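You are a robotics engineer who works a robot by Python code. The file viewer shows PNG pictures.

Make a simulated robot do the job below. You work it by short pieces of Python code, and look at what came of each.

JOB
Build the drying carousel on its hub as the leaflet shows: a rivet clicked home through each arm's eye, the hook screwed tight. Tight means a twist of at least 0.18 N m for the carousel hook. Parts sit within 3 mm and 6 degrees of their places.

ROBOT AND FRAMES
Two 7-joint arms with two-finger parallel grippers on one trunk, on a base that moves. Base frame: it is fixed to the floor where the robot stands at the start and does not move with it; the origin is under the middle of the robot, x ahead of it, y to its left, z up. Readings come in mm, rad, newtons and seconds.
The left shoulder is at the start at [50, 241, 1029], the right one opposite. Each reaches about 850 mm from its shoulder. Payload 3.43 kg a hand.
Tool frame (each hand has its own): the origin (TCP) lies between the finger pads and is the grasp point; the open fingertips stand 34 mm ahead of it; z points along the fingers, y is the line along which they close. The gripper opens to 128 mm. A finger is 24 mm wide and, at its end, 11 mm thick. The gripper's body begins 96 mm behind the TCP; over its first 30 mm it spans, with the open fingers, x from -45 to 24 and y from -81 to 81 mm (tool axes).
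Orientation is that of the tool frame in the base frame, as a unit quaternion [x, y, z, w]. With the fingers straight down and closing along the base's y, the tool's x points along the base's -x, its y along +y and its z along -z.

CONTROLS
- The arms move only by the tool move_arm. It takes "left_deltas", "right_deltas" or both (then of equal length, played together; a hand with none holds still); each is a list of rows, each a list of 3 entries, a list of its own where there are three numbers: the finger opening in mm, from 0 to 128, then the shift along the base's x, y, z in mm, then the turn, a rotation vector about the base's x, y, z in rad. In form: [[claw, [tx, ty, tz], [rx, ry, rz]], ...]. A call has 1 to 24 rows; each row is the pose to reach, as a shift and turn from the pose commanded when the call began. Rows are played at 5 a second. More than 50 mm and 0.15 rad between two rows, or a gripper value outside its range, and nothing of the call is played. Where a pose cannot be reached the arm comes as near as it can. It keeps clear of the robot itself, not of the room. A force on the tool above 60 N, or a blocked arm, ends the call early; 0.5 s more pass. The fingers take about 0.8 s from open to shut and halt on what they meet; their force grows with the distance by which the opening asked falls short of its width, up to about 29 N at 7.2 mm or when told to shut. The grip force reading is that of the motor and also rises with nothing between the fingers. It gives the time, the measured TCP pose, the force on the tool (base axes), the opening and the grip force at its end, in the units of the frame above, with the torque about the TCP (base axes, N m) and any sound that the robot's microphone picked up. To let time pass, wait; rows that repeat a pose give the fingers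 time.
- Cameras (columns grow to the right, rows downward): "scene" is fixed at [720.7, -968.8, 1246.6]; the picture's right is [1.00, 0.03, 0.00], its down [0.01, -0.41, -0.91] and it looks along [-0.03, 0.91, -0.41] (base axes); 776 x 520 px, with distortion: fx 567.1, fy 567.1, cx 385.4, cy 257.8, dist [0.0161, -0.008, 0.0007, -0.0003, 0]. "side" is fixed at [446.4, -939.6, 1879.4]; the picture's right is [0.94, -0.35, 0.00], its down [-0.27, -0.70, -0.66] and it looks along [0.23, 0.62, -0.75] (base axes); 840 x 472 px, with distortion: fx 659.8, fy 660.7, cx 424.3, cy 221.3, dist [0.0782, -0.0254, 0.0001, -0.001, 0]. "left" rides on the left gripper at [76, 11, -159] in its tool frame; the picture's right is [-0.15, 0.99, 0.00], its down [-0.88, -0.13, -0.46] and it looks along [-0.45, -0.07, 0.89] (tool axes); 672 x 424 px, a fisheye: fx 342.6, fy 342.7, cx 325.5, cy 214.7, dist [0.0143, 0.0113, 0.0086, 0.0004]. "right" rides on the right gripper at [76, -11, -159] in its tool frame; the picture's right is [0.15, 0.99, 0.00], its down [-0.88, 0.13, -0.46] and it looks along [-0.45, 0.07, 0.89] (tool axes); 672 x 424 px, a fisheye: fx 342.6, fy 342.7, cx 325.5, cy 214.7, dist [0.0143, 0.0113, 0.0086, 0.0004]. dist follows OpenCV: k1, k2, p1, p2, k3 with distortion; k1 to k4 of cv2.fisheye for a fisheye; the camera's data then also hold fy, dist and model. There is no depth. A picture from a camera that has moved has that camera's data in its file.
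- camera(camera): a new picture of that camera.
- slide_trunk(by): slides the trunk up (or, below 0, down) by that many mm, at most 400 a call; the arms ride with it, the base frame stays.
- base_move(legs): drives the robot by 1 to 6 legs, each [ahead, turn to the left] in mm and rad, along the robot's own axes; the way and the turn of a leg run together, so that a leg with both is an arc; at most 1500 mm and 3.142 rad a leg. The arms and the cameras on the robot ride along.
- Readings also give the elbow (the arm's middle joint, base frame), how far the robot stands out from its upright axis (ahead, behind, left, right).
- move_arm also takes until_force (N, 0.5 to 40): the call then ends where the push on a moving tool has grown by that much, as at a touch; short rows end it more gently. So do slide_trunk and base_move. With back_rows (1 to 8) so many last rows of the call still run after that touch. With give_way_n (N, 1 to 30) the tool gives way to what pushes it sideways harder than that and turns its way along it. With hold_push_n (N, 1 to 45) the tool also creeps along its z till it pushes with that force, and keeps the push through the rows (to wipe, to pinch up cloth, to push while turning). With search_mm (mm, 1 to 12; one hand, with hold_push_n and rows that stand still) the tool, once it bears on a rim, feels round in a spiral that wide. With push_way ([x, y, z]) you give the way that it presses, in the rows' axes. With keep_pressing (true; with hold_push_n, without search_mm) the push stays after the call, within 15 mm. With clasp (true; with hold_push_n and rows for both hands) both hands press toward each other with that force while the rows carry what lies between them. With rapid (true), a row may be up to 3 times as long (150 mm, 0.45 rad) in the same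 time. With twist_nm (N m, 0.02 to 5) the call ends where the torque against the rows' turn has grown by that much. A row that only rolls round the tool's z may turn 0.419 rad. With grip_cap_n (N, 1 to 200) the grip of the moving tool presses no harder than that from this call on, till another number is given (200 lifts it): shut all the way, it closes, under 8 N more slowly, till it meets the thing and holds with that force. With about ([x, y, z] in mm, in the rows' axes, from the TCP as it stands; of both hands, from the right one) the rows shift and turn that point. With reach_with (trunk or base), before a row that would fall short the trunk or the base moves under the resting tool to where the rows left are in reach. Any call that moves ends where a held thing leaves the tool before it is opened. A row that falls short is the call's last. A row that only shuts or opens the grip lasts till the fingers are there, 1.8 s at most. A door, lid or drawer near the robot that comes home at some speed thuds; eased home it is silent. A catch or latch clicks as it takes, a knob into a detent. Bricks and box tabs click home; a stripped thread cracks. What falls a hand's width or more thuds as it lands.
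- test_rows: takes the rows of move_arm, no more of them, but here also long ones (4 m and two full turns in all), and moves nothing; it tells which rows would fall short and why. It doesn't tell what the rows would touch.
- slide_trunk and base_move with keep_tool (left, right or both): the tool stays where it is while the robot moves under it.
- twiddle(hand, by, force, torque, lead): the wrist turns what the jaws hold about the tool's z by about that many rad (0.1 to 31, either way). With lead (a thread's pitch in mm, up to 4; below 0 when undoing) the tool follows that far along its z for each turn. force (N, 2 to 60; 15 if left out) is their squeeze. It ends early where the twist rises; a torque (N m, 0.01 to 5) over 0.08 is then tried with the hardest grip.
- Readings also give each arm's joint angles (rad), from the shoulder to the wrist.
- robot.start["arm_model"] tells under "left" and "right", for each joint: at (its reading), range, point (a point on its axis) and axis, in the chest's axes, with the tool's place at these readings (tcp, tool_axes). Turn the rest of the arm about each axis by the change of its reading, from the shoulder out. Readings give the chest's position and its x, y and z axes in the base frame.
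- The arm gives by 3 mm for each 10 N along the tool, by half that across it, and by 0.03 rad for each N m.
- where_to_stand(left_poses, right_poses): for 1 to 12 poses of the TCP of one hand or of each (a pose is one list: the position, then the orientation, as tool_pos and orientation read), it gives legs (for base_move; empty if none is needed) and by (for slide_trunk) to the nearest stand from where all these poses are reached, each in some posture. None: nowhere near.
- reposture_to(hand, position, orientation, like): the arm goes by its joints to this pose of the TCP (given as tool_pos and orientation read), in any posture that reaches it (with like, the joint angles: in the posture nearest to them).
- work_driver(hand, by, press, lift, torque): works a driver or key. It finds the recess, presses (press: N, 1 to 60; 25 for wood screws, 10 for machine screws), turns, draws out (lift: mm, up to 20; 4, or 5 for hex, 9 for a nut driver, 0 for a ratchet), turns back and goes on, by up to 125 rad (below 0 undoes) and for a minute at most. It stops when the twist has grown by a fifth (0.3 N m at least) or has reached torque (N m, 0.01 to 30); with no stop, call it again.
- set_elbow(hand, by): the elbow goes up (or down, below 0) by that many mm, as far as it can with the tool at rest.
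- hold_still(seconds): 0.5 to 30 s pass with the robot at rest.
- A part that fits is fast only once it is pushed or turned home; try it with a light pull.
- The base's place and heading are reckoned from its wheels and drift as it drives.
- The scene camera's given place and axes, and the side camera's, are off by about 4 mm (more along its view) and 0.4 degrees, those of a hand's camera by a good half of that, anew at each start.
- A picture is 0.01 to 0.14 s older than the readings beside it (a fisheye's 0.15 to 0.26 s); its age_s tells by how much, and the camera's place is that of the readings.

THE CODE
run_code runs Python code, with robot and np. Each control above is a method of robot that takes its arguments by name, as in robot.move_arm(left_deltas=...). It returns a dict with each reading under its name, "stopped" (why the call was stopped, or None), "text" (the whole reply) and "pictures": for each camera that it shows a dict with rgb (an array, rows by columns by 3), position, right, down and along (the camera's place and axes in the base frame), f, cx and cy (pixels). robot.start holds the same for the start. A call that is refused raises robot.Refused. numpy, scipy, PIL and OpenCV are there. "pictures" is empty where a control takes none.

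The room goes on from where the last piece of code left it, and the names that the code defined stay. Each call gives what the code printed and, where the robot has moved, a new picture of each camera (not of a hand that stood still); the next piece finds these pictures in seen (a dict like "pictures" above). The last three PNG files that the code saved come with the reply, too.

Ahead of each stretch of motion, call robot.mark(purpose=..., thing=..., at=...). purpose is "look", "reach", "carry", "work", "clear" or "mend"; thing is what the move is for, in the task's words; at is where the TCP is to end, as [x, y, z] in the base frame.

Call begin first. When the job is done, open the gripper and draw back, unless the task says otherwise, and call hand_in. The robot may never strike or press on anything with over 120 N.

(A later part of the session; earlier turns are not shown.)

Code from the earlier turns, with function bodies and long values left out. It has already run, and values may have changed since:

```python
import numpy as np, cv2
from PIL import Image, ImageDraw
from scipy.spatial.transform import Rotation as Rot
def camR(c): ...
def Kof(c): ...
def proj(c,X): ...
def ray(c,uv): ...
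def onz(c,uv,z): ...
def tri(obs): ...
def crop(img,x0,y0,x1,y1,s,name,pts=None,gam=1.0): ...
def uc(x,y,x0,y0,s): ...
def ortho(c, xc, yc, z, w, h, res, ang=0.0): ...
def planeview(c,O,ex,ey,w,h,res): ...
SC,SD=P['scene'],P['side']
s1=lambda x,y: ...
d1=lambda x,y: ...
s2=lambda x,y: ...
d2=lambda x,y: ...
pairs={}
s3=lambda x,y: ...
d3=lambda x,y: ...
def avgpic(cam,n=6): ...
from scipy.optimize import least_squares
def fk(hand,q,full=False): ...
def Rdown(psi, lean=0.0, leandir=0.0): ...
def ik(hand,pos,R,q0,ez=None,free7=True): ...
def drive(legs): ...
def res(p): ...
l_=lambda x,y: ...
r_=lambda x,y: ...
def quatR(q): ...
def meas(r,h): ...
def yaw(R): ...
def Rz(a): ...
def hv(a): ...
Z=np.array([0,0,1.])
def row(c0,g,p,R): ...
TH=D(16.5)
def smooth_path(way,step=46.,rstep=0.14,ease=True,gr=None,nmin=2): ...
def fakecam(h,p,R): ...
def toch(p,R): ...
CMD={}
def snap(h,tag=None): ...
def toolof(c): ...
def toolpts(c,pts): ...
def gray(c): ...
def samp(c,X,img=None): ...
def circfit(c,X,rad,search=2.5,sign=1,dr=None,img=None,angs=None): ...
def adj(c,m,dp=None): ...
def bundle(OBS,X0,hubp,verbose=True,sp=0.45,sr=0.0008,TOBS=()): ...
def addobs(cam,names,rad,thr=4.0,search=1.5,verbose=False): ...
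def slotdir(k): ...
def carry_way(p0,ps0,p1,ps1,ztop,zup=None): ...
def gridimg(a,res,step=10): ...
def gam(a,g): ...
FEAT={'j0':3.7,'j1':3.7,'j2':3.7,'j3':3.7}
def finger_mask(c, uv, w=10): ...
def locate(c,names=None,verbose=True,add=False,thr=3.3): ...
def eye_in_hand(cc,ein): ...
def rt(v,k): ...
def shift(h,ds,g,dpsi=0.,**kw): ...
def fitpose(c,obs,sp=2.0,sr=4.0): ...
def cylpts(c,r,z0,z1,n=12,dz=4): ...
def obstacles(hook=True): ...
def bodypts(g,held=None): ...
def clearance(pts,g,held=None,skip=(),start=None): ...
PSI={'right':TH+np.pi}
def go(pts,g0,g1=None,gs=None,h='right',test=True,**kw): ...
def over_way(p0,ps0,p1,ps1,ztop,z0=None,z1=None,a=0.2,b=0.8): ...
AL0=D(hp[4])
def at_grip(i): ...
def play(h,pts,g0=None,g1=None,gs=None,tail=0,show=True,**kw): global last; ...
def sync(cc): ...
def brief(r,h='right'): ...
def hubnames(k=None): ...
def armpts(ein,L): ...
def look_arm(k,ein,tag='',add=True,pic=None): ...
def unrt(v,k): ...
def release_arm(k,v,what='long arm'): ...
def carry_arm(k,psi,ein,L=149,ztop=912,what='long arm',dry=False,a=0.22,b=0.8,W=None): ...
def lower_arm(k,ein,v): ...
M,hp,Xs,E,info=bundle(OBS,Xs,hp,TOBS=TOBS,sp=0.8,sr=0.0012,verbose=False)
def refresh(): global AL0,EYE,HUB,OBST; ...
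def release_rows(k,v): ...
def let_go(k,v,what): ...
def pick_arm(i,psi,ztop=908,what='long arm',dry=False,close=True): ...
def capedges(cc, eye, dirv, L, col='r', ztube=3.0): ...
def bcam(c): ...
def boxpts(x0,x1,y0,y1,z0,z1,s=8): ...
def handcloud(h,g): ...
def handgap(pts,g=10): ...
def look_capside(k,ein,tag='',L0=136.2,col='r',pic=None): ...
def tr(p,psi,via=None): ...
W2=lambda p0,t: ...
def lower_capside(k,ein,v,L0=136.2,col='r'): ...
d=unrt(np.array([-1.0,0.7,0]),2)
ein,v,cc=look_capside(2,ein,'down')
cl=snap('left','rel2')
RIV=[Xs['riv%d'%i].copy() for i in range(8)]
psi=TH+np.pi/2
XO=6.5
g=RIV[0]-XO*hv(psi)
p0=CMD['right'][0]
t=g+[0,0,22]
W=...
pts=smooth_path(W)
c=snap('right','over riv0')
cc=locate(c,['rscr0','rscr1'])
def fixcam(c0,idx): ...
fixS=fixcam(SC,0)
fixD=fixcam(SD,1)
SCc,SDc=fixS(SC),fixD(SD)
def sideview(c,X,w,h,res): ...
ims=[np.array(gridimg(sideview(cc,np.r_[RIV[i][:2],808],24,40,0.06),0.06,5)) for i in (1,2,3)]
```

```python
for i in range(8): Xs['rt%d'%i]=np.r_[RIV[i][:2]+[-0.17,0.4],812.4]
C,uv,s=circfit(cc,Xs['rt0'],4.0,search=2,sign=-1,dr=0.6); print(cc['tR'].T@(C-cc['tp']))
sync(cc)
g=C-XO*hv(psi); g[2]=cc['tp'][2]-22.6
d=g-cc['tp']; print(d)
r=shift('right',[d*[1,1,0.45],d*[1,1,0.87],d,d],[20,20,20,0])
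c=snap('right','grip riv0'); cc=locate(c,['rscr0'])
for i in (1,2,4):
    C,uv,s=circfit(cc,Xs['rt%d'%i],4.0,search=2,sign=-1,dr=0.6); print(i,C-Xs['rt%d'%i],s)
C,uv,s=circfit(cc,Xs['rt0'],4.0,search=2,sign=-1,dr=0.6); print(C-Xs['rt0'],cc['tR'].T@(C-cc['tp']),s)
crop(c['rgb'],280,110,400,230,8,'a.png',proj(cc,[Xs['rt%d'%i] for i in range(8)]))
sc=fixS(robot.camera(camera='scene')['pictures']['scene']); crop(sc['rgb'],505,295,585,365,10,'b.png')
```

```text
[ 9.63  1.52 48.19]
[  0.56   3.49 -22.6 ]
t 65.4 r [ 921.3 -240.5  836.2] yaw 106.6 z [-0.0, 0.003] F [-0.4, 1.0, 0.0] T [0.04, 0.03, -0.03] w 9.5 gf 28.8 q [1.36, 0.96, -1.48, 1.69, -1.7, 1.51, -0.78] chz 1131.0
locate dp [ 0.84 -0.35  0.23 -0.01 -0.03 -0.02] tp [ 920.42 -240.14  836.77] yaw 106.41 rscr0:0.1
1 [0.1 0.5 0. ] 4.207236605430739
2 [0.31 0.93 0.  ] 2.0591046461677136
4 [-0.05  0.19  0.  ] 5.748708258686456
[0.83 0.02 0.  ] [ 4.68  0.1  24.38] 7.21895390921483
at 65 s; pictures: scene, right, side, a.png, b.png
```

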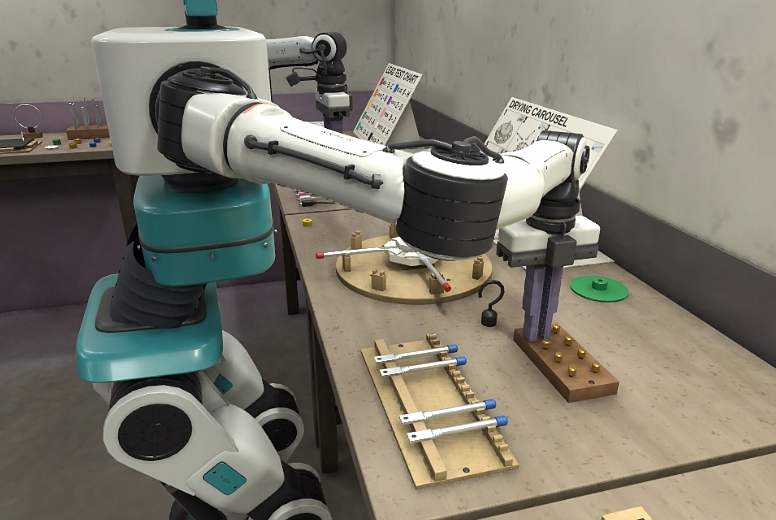

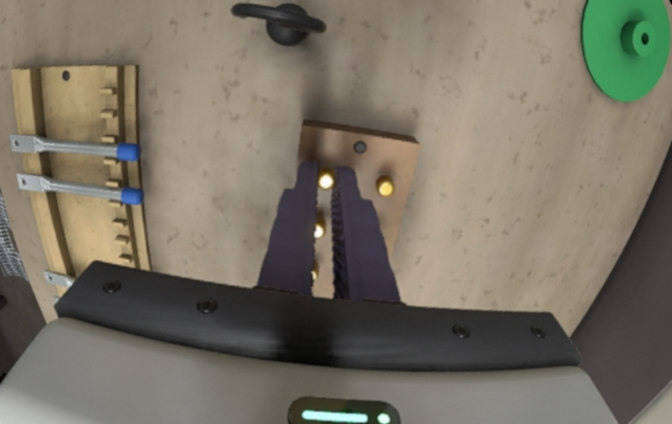

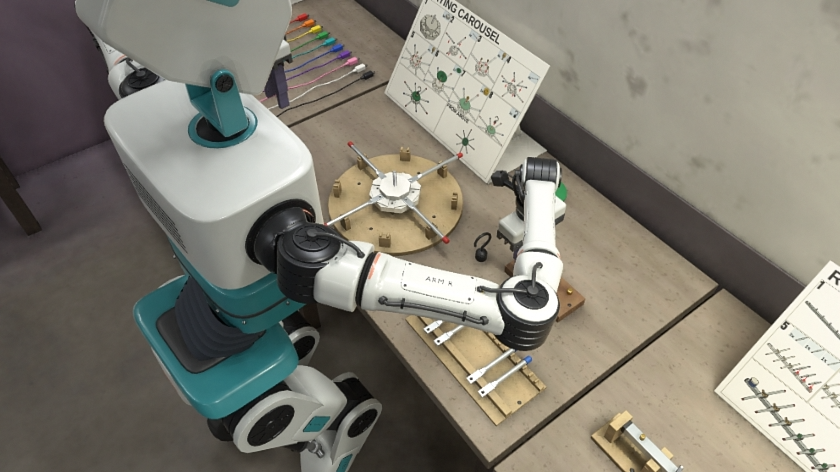

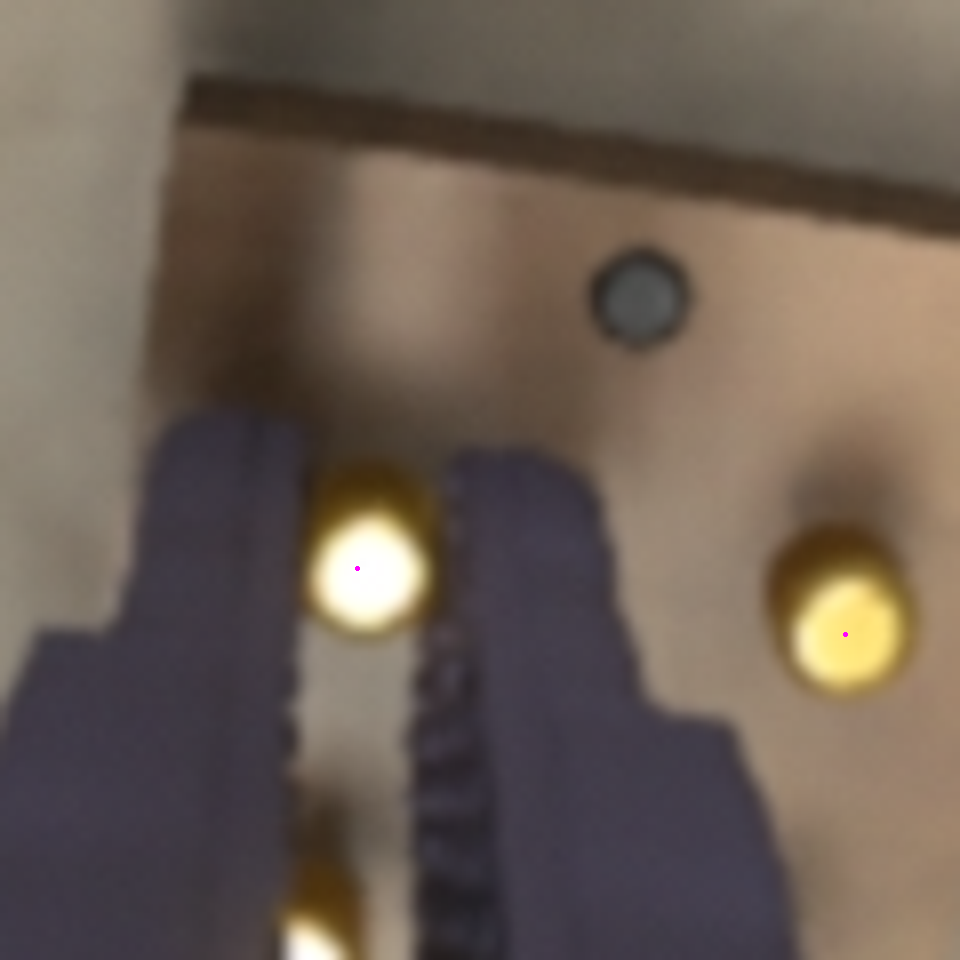

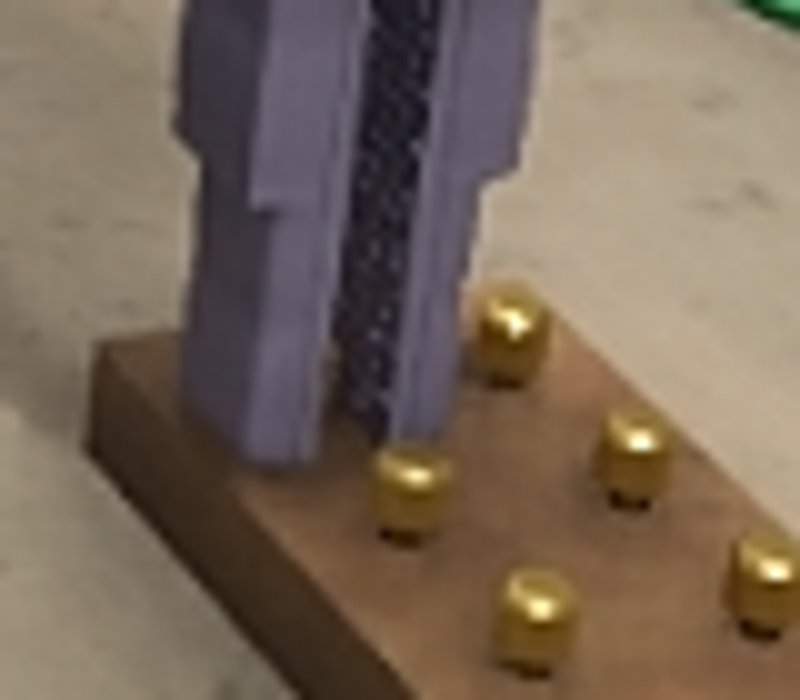

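```python
robot.mark(purpose="mend",thing="rivet",at=(cc['tp']-2.6*hv(psi)+[0,0,0.9]).tolist())
d=-2.7*hv(psi)+[0,0,0.9]-0.4*hv(TH)
r=shift('right',[[0,0,0],d,d,d],[15,15,15,0])
c=snap('right','grip riv0 b')
for i in range(8): FEAT['rt%d'%i]=-4.0
src=open('lib8.py').read()
src=src[src.index('def locate'):src.index('def eye_in_hand')].replace("circfit(cc,Xs[k],FEAT[k],search=search)","(circfit(cc,Xs[k],FEAT[k],search=search) if FEAT[k]>0 else circfit(cc,Xs[k],-FEAT[k],search=search,sign=-1,dr=0.6))")
exec(src)
cc=locate(c,['rscr0','rt4','ascr0'])
C,uv,s=circfit(cc,Xs['rt0'],4.0,search=2,sign=-1,dr=0.6); rin=cc['tR'].T@(C-cc['tp']); print(C-Xs['rt0'],rin,s)
crop(c['rgb'],280,110,400,230,6,'a.png',proj(cc,[Xs['rt%d'%i] for i in range(8)]))
```

```text
t 67.2 r [ 920.6 -243.6  837.8] yaw 106.4 z [-0.0, 0.003] F [0.8, 0.7, 0.1] T [0.0, -0.01, -0.02] w 9.5 gf 28.9 q [1.36, 0.97, -1.48, 1.69, -1.7, 1.51, -0.78] chz 1131.0
locate dp [ 0.31 -0.69  0.57 -0.04  0.07  0.32] tp [ 920.7  -243.    837.27] yaw 106.34 rscr0:0.2 rt4:0.2 ascr0:0.4
[0.13 0.01 0.  ] [ 7.67 -0.06 24.89] 7.431953057989586
at 67 s; pictures: scene, side, a.png
```

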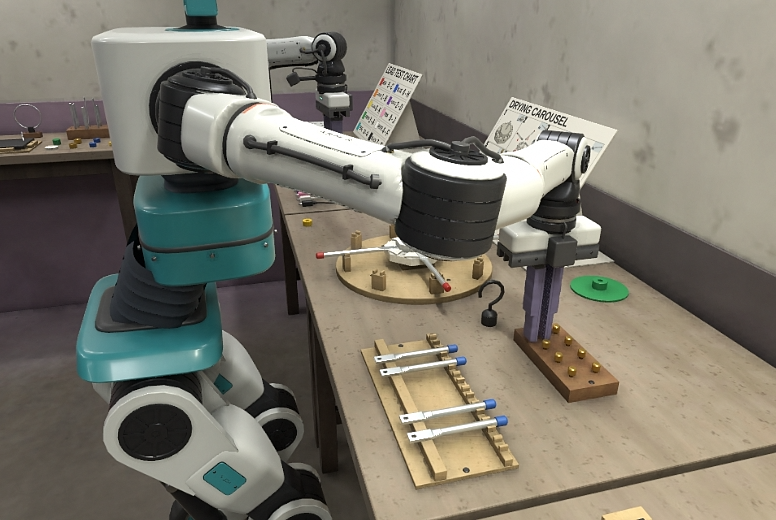

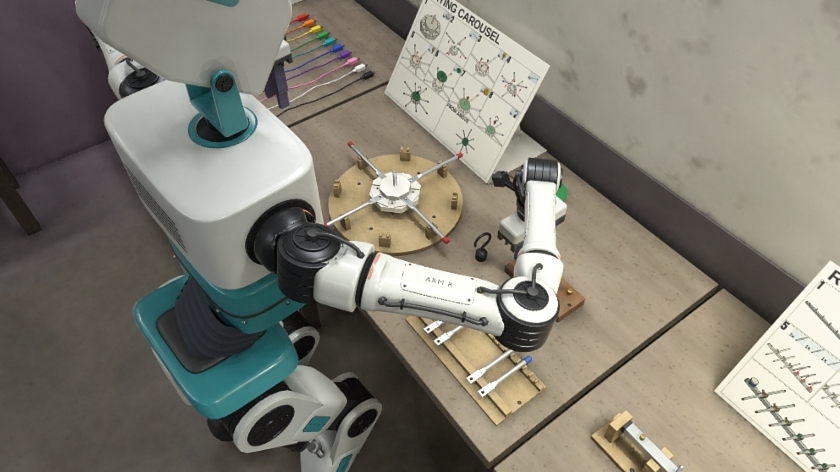

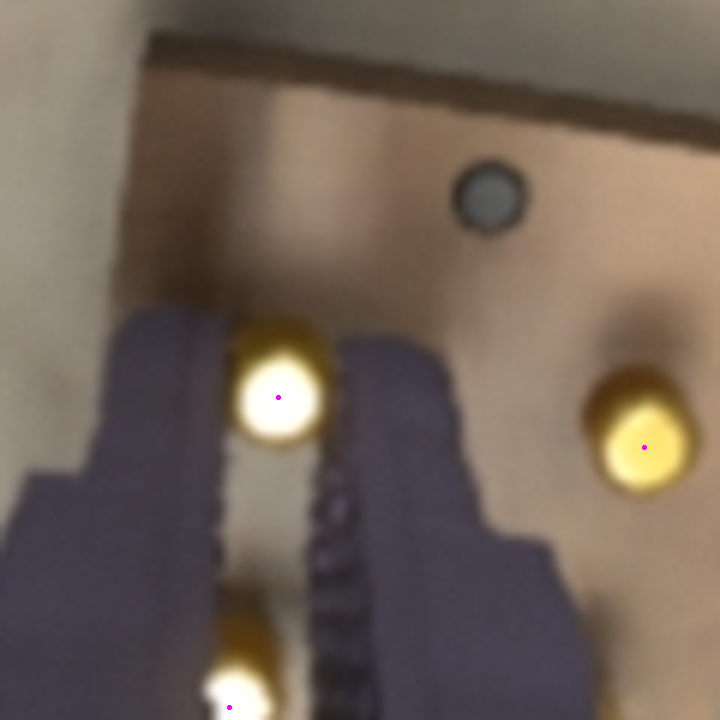

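```python
def sync(cc,w=1.0):
    h=cc['hand']; CMD[h]=(CMD[h][0]+w*(cc['tp']-CMD[h][0]),CMD[h][1])
sync(cc,0.7)
HOOK=np.array([864,-164.])
def rivpts(rin,L=22): return [[rin[0],0,rin[2]+z] for z in (10,16,10+L)]
def carry_rivet(k,psi,rin,up=30,ztop=935,dry=False,L=22,W=None):
    top=Xs['h%d'%k]+[0,0,3+up+10]
    tgt=top-Rdown(psi)@rin
    p0=CMD['right'][0]; big=abs(psi-PSI['right'])>1.7
    W=W(p0,tgt) if W else over_way(p0,PSI['right'],tgt,psi,ztop,z0=p0[2]+45,a=0.2,b=0.72)
    pts=[(0,p0+[0,0,8],PSI['right']),(0,p0+[0,0,26],PSI['right'])]
    W[0]=[*pts[-1][1],PSI['right']]
    pts+=smooth_path(W,step=46,rstep=0.2 if big else 0.143)
    pts[-1]=(1,tgt+[0,0,0.7],psi); pts.append((1,tgt,psi))
    print(len(pts),clearance(pts[2:],10,rivpts(rin,L)))
    if dry: return pts
    robot.mark(purpose="carry",thing="rivet",at=(tgt-[0,0,up]).tolist())
    return go(pts,0,**({'rapid':True} if big else {}))
pts=carry_rivet(6,AL0+np.pi/2,rin,dry=True)
r=carry_rivet(6,AL0+np.pi/2,rin)
c=snap('right','riv6 hover'); cc=locate(c,hubnames(6),add=True)
C,uv,s=circfit(cc,cc['tp']+cc['tR']@rin,4.0,search=2,sign=-1,dr=0.6); print(cc['tR'].T@(C-cc['tp']),rt(C-Xs['h6'],6),s)
for k in (0,2,4,6):
    E_,uv,s=circfit(cc,Xs['h%d'%k]+[0,0,3],3.1); print(k,rt(E_-Xs['h%d'%k],k),round(s,1))
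crop(c['rgb'],270,60,410,220,6,'a.png',None,gam=1.3)
sc=fixS(robot.camera(camera='scene')['pictures']['scene'])
gridimg(sideview(sc,C-[0,0,20],60,70,0.08),0.08,5).save('b.png')
cl=snap('left','w'); crop(cl['rgb'],0,200,110,310,8,'c.png',gam=1.0)
```

```text
12 {'stud': (31, 7), 'boss': (5, 7), 'hubrim': (6, 8), 'hook': (16, 1), 'block': (25, 0)}
12 {'stud': (31, 7), 'boss': (5, 7), 'hubrim': (6, 8), 'hook': (16, 1), 'block': (25, 0)}
t 70.1 r [758.3   0.4 890.3] yaw 106.4 z [-0.0, 0.003] F [0.2, 0.1, -0.1] T [0.01, -0.01, -0.03] w 9.5 gf 28.3 q [1.49, 0.29, -1.5, 1.74, -1.64, 1.63, -0.05] chz 1133.1
locate dp [-0.47  0.25  0.95  0.06  0.07  0.16] tp [757.83   2.01 891.26] yaw 106.41 j0:0.1 j2:0.1 h1:0.2 h3:0.1 h7:0.2
[ 8.58  1.59 24.9 ] [-2.81  2.5  43.99] 0.7727110638242439
0 [ 0.14 -0.06  3.  ] 7.1
2 [-0.03 -0.3   3.  ] 6.1
4 [-0.62  0.28  3.  ] 4.0
6 [ 0.1  -0.14  3.  ] 4.5
at 70 s; pictures: scene, right, side, a.png, b.png, c.png
```

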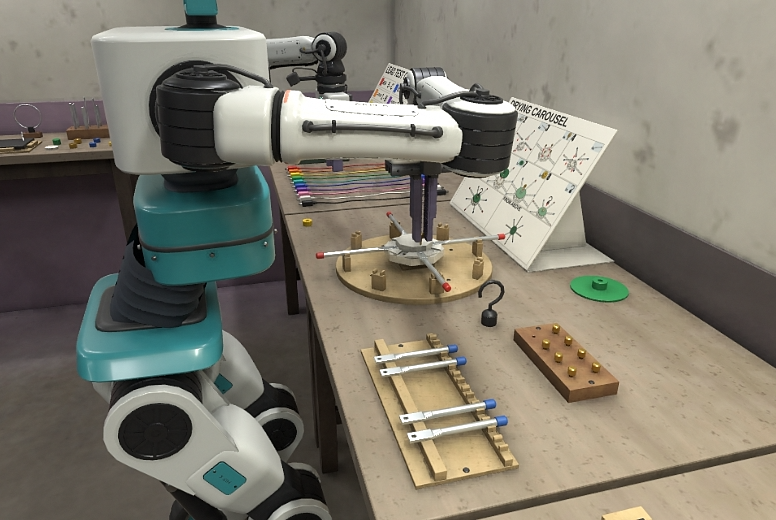

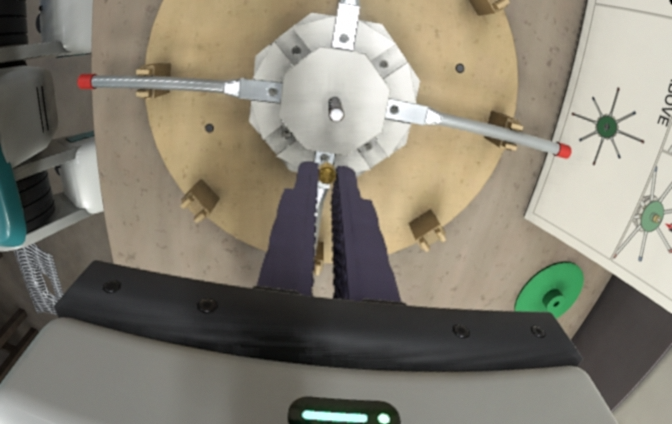

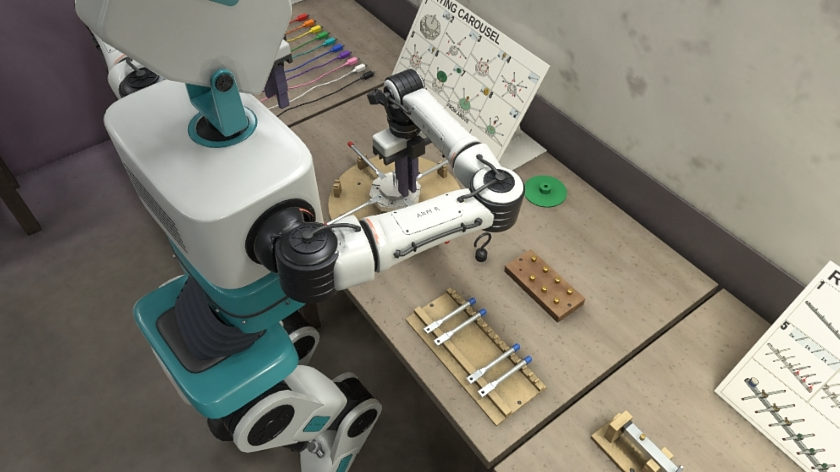

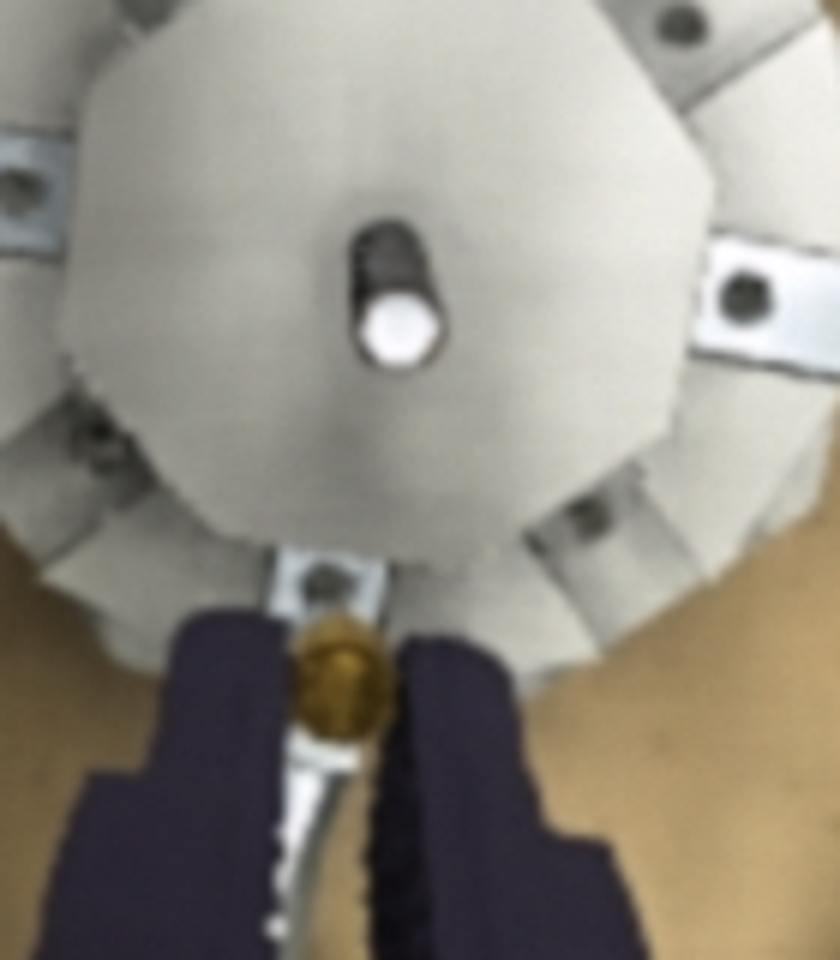

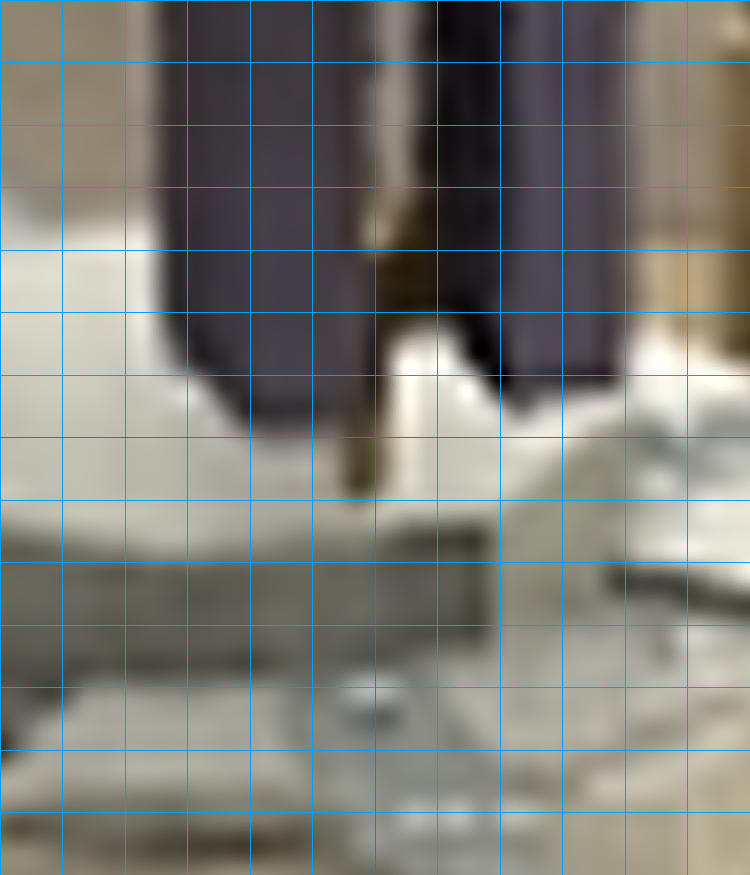

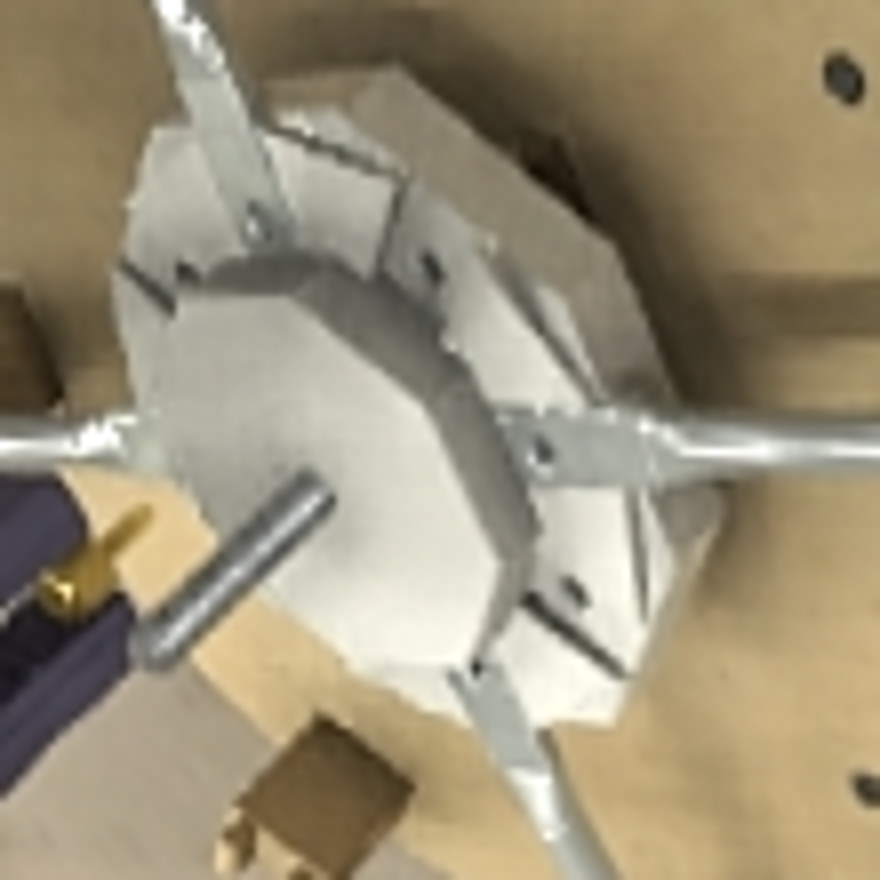

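```python
def riv_sil(cc,rin,verbose=True):
    a=np.asarray(cc['rgb'],float); im=(a[...,0]+a[...,1]-2*a[...,2])/(a.sum(2)+60)
    s=np.arange(-13,13,0.05); pr=0
    for y in (-1,0,1):
        T=np.stack([rin[0]+s,np.full_like(s,y),np.full_like(s,rin[2]+5)],1)
        pr=pr+samp(cc,T@cc['tR'].T+cc['tp'],im)/3
    out=[]
    for sg in (-1,1):
        inner=pr[(sg*s>4)&(sg*s<5.2)].mean(); outer=pr[(sg*s>9.5)&(sg*s<11)].mean()
        ss=s[sg*s>4]*sg; pp=pr[sg*s>4]; o=np.argsort(ss); ss,pp=ss[o],pp[o]
        out.append(sg*ss[np.argmax(pp<(inner+outer)/2)])
    if verbose: print('sil',np.round(out,2),'mid %.2f'%np.mean(out))
    return out
riv_sil(cc,rin)
def look_riv(k,rin,tag='',w=1.0,pic=None):
    c=snap('right','riv%d %s'%(k,tag)); cc=locate(c,hubnames(k),add=True)
    if cc['n']>=2: sync(cc,w)
    o=riv_sil(cc,rin)
    tip=cc['tp']+cc['tR']@(rin+[0,0,24]); v=rt(tip-Xs['h%d'%k],k)-[0,0,3]
    print('tip over plate (radial,across,up)',v)
    if pic: crop(c['rgb'],270,110,390,220,7,pic,None,gam=1.2)
    return v,cc
tip=cc['tp']+cc['tR']@(rin+[0,0,24]); v=rt(tip-Xs['h6'],6)-[0,0,3]; print(v)
d=unrt((np.array([0,0,3.0])-v)*[0.85,0.85,1],6)
r=shift('right',[d*[1,1,0.5],d*[1,1,0.93],d],0)
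v,cc=look_riv(6,rin,'low',pic='a.png')
```

```text
sil [-6.1  6.3] mid 0.10
[-1.93  0.86 16.99]
t 70.8 r [759.    0.3 876.5] yaw 106.4 z [-0.0, 0.003] F [-1.1, -0.1, 0.3] T [0.02, -0.01, -0.03] w 9.5 gf 29.2 q [1.47, 0.3, -1.52, 1.75, -1.66, 1.61, -0.06] chz 1133.1
locate dp [ 0.3  -0.67  1.75 -0.05  0.05  0.69] tp [757.31  -0.23 879.14] yaw 106.41 j0:0.1 j2:0.2 h1:0.3 h3:0.5 h7:0.4
sil [-6.2  6.4] mid 0.10
tip over plate (radial,across,up) [ 0.06 -0.28  4.87]
at 71 s; pictures: scene, right, side, a.png
```

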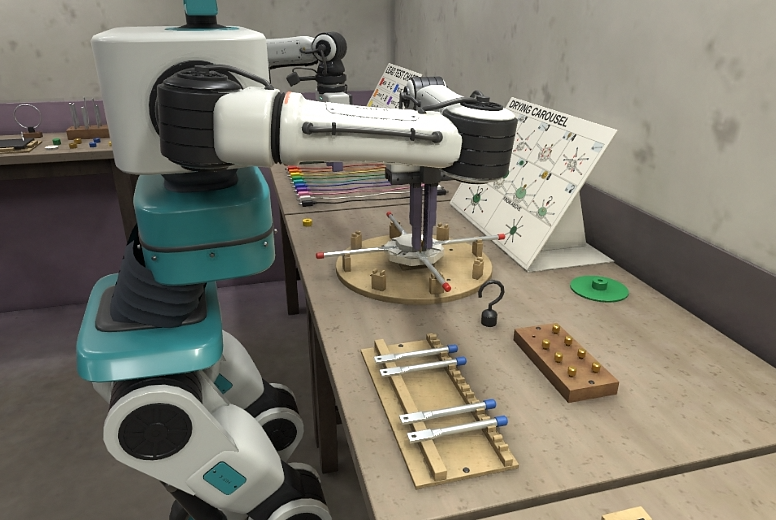

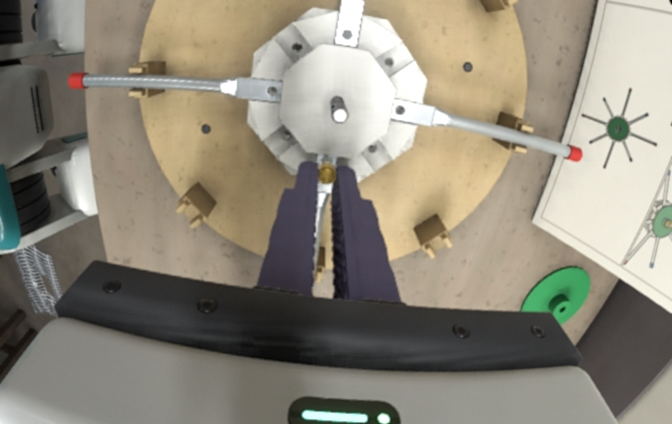

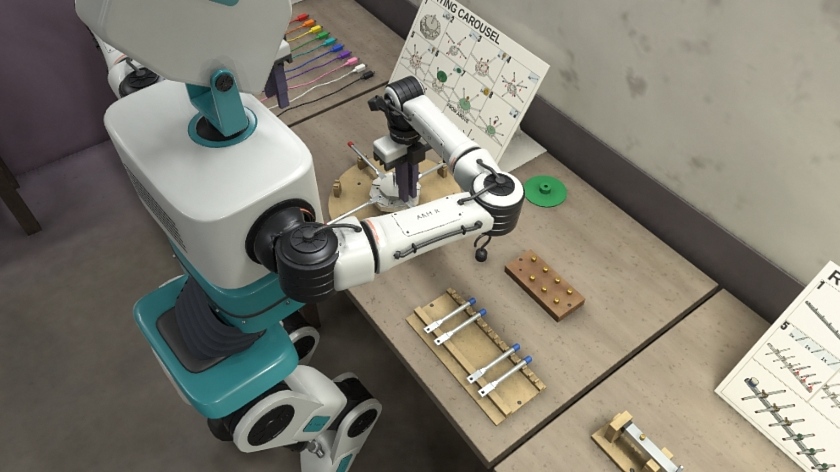

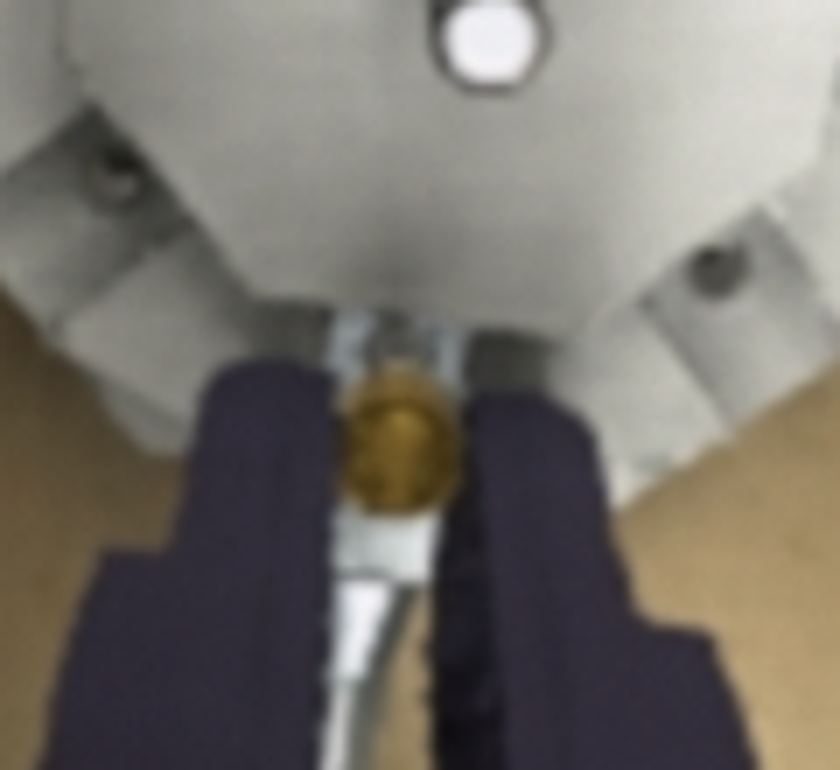

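```python
robot.mark(purpose="work",thing="rivet",at=[757.3,-0.2,860.0])
d=unrt(np.array([0,0.15,0]),6)
r=shift('right',[d+[0,0,-z] for z in (3,6.5,10,13,16,18)],0,until_force=5)
v,cc=look_riv(6,rin,'in',pic='a.png')
```

```text
t 72.4 r [758.5  -1.5 865.6] yaw 106.6 z [-0.002, 0.001] F [0.0, 0.3, 0.3] T [0.02, 0.01, 0.01] w 9.5 gf 29.4 q [1.45, 0.3, -1.53, 1.74, -1.68, 1.59, -0.06] chz 1133.1
   >> stopped in row 5 (right hand): the force on the tool changed by as much as was asked; the commanded pose now lies on the row's line, as far along as the tool got
locate dp [-1.86  0.04 -0.15 -0.29  0.1   0.73] tp [757.27  -0.04 866.23] yaw 106.39 j0:0.6 j2:1.0 h1:0.2 h3:0.2 h7:0.7
sil [-6.5  6.3] mid -0.10
tip over plate (radial,across,up) [-0.2  -0.24 -8.03]
at 72 s; pictures: scene, right, side, a.png
```

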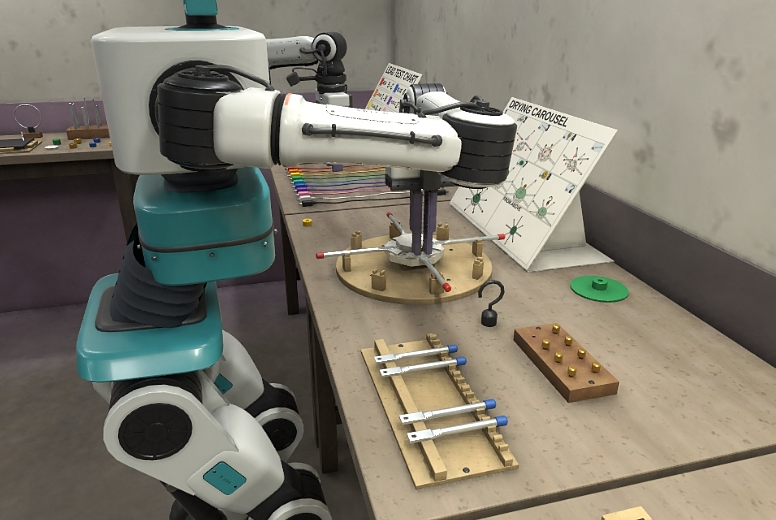

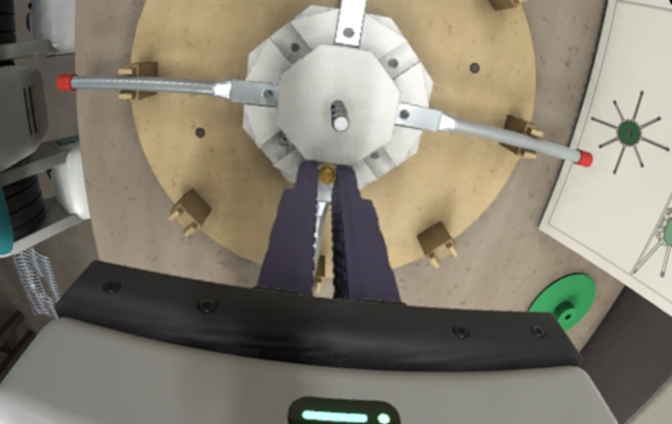

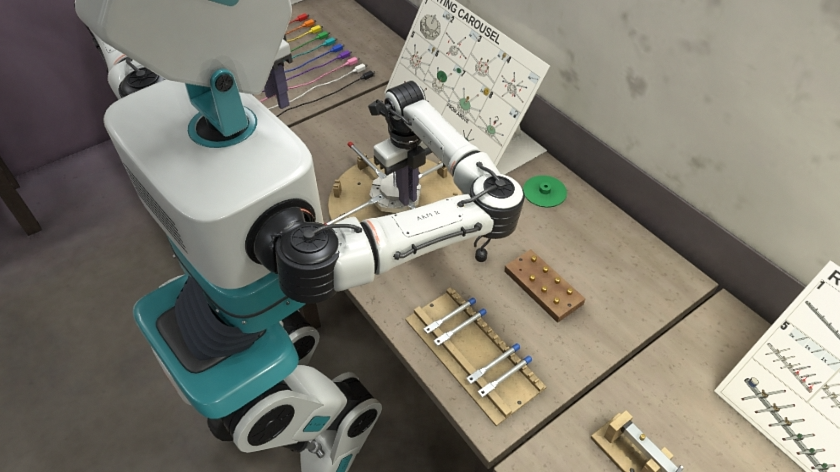

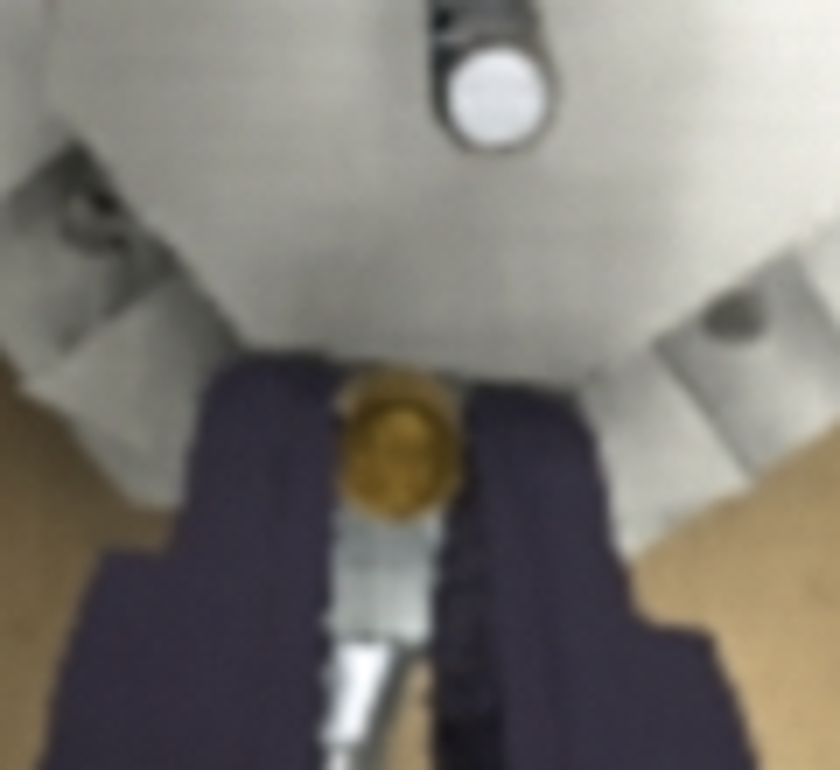

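```python
r=shift('right',[[0,0,-z] for z in (2.5,5,7.5,10,12.5,14.5)],0,until_force=22)
v,cc=look_riv(6,rin,'pressed',pic='a.png')
```

```text
t 73.8 r [757.4  -1.4 862. ] yaw 106.4 z [0.003, -0.002] F [-1.4, -4.4, 19.6] T [-0.22, 0.08, 0.0] w 9.5 gf 29.3 q [1.44, 0.3, -1.54, 1.74, -1.69, 1.58, -0.06] chz 1132.6
   >> heard: snap
locate dp [-0.11  1.76 -1.51 -0.34 -0.16  0.35] tp [756.94   0.73 860.9 ] yaw 106.34 j0:2.0 j2:2.5 h1:0.7 h3:0.2 h7:0.3
sil [-6.7  4.9] mid -0.90
tip over plate (radial,across,up) [ -0.76  -0.27 -13.4 ]
at 74 s; pictures: scene, right, side, a.png
```

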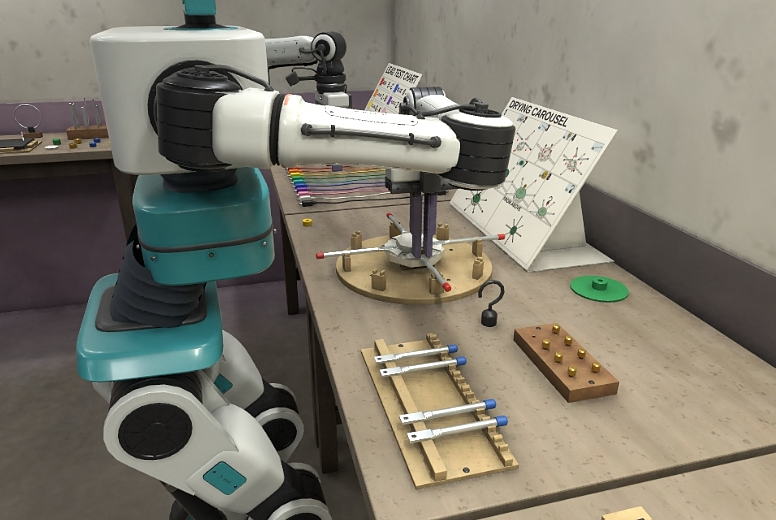

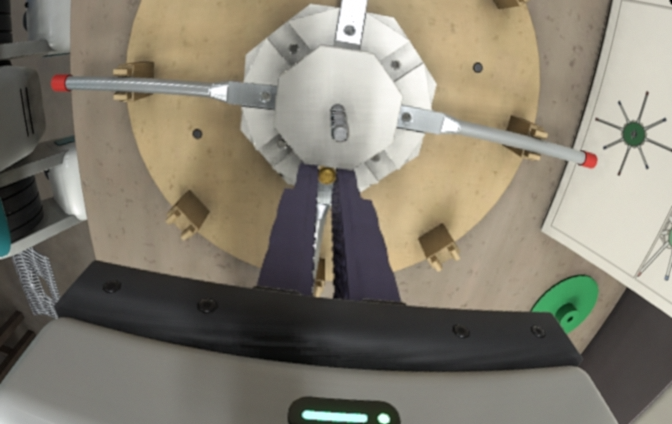

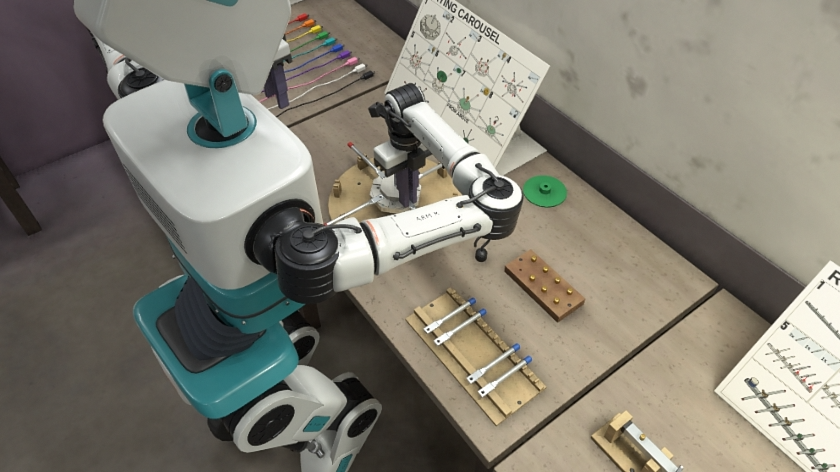

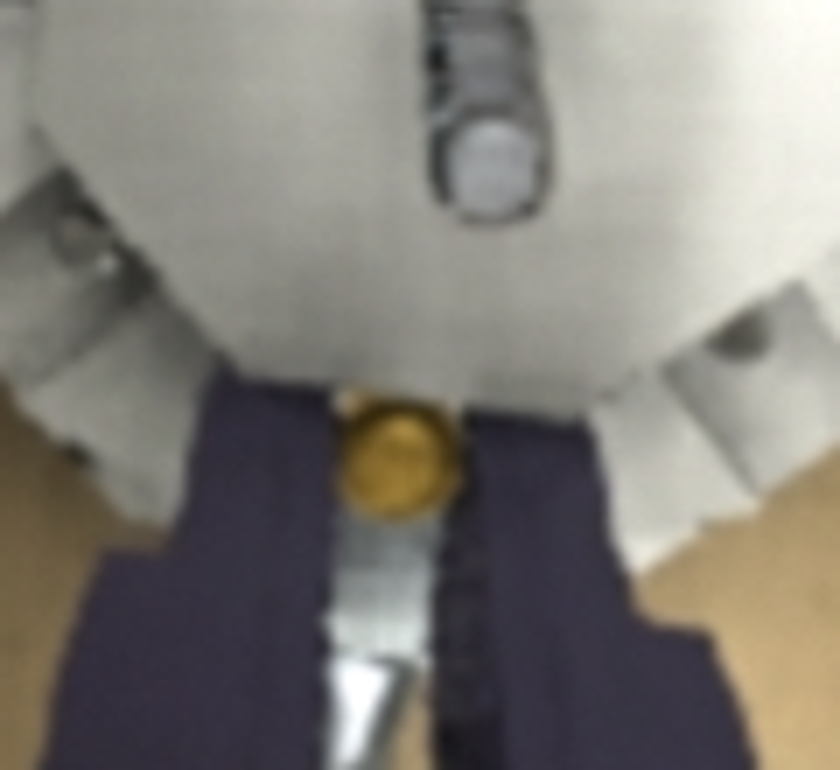

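```python
r=shift('right',[[0,0,z] for z in (4,7.5,9.5,9.5)],0)
```

```text
t 74.7 r [757.2  -1.1 862.4] yaw 106.4 z [0.0, 0.0] F [-0.5, -1.0, 1.7] T [-0.06, 0.0, 0.05] w 9.5 gf 29.0 q [1.45, 0.3, -1.54, 1.74, -1.69, 1.59, -0.06] chz 1132.2
at 75 s; pictures: scene, side
```

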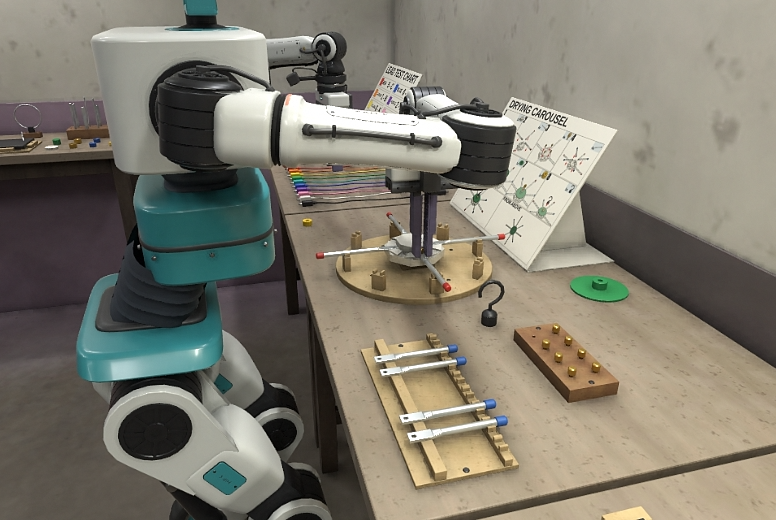

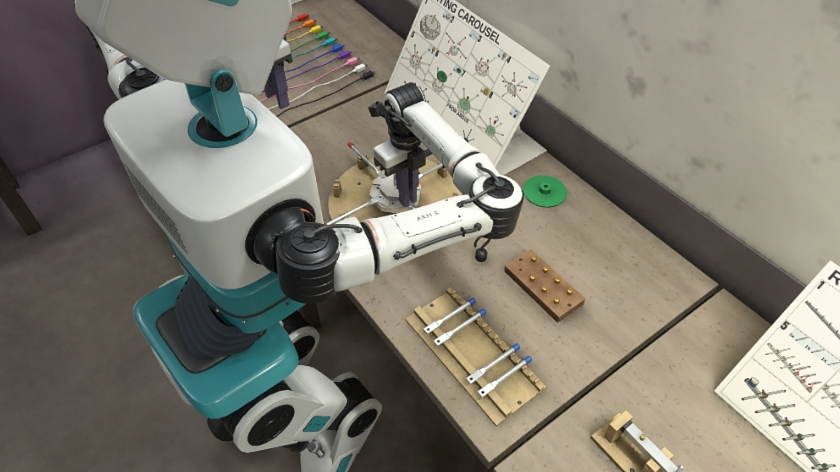

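```python
r=shift('right',[[0,0,z] for z in (2.5,3.6,3.6)],0)
v,cc=look_riv(6,rin,'pull',w=0)
```

```text
t 75.4 r [757.9   0.1 863.6] yaw 106.7 z [-0.0, 0.003] F [0.1, 1.7, -2.6] T [0.03, 0.0, 0.02] w 9.5 gf 28.8 q [1.45, 0.3, -1.54, 1.74, -1.68, 1.59, -0.06] chz 1132.3
locate dp [-0.03  0.72 -1.64  0.07 -0.04  0.31] tp [757.68   0.28 863.3 ] yaw 106.45 j0:0.1 j2:0.1 h1:0.1 h3:0.2 h7:0.4
sil [-6.5  5.6] mid -0.45
tip over plate (radial,across,up) [ -0.36   0.2  -10.96]
at 75 s; pictures: scene, side
```

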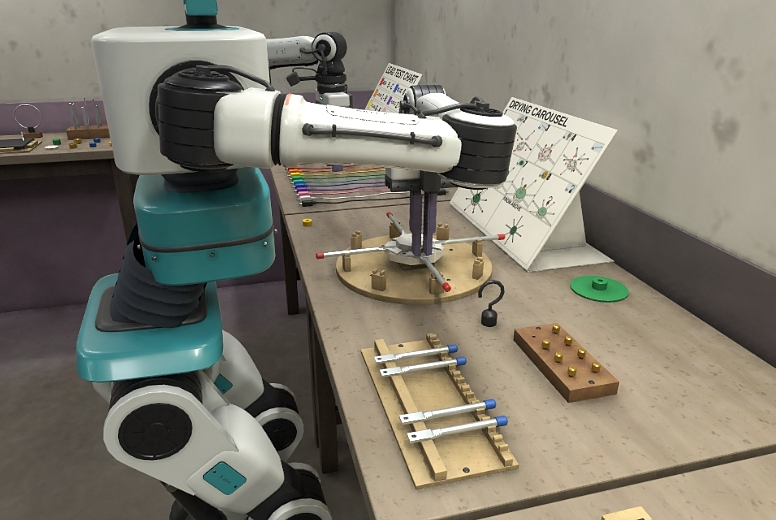

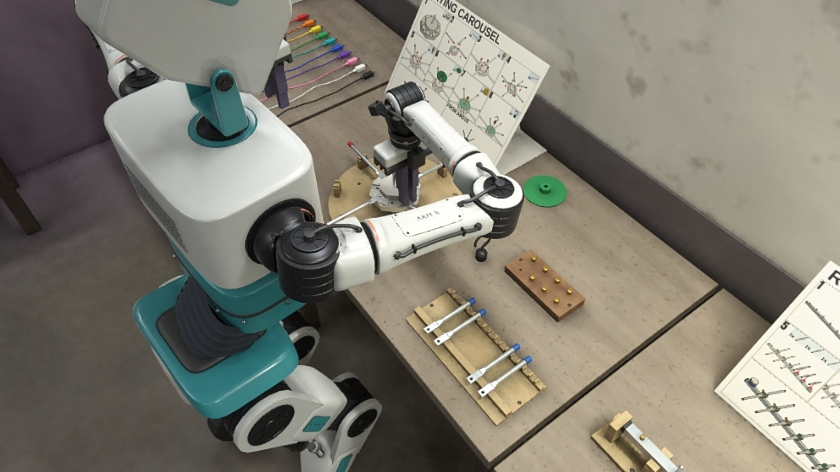

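```python
r=shift('right',[[0,0,z] for z in (2,2)],0)
v,cc=look_riv(6,rin,'pull',w=0)
```

```text
t 76.1 r [758.7  -0.8 866.6] yaw 106.5 z [-0.0, 0.003] F [-0.3, 3.3, -3.2] T [0.08, -0.04, -0.02] w 9.5 gf 28.9 q [1.45, 0.3, -1.53, 1.74, -1.68, 1.59, -0.06] chz 1132.3
locate dp [-0.91 -0.32 -0.5   0.14 -0.1   0.59] tp [757.13  -0.02 865.36] yaw 106.41 j0:0.9 j2:0.1 h1:0.1 h3:0.3 h7:0.9
sil [-6.55  5.9 ] mid -0.32
tip over plate (radial,across,up) [-0.36 -0.33 -8.88]
at 76 s; pictures: scene, side
```

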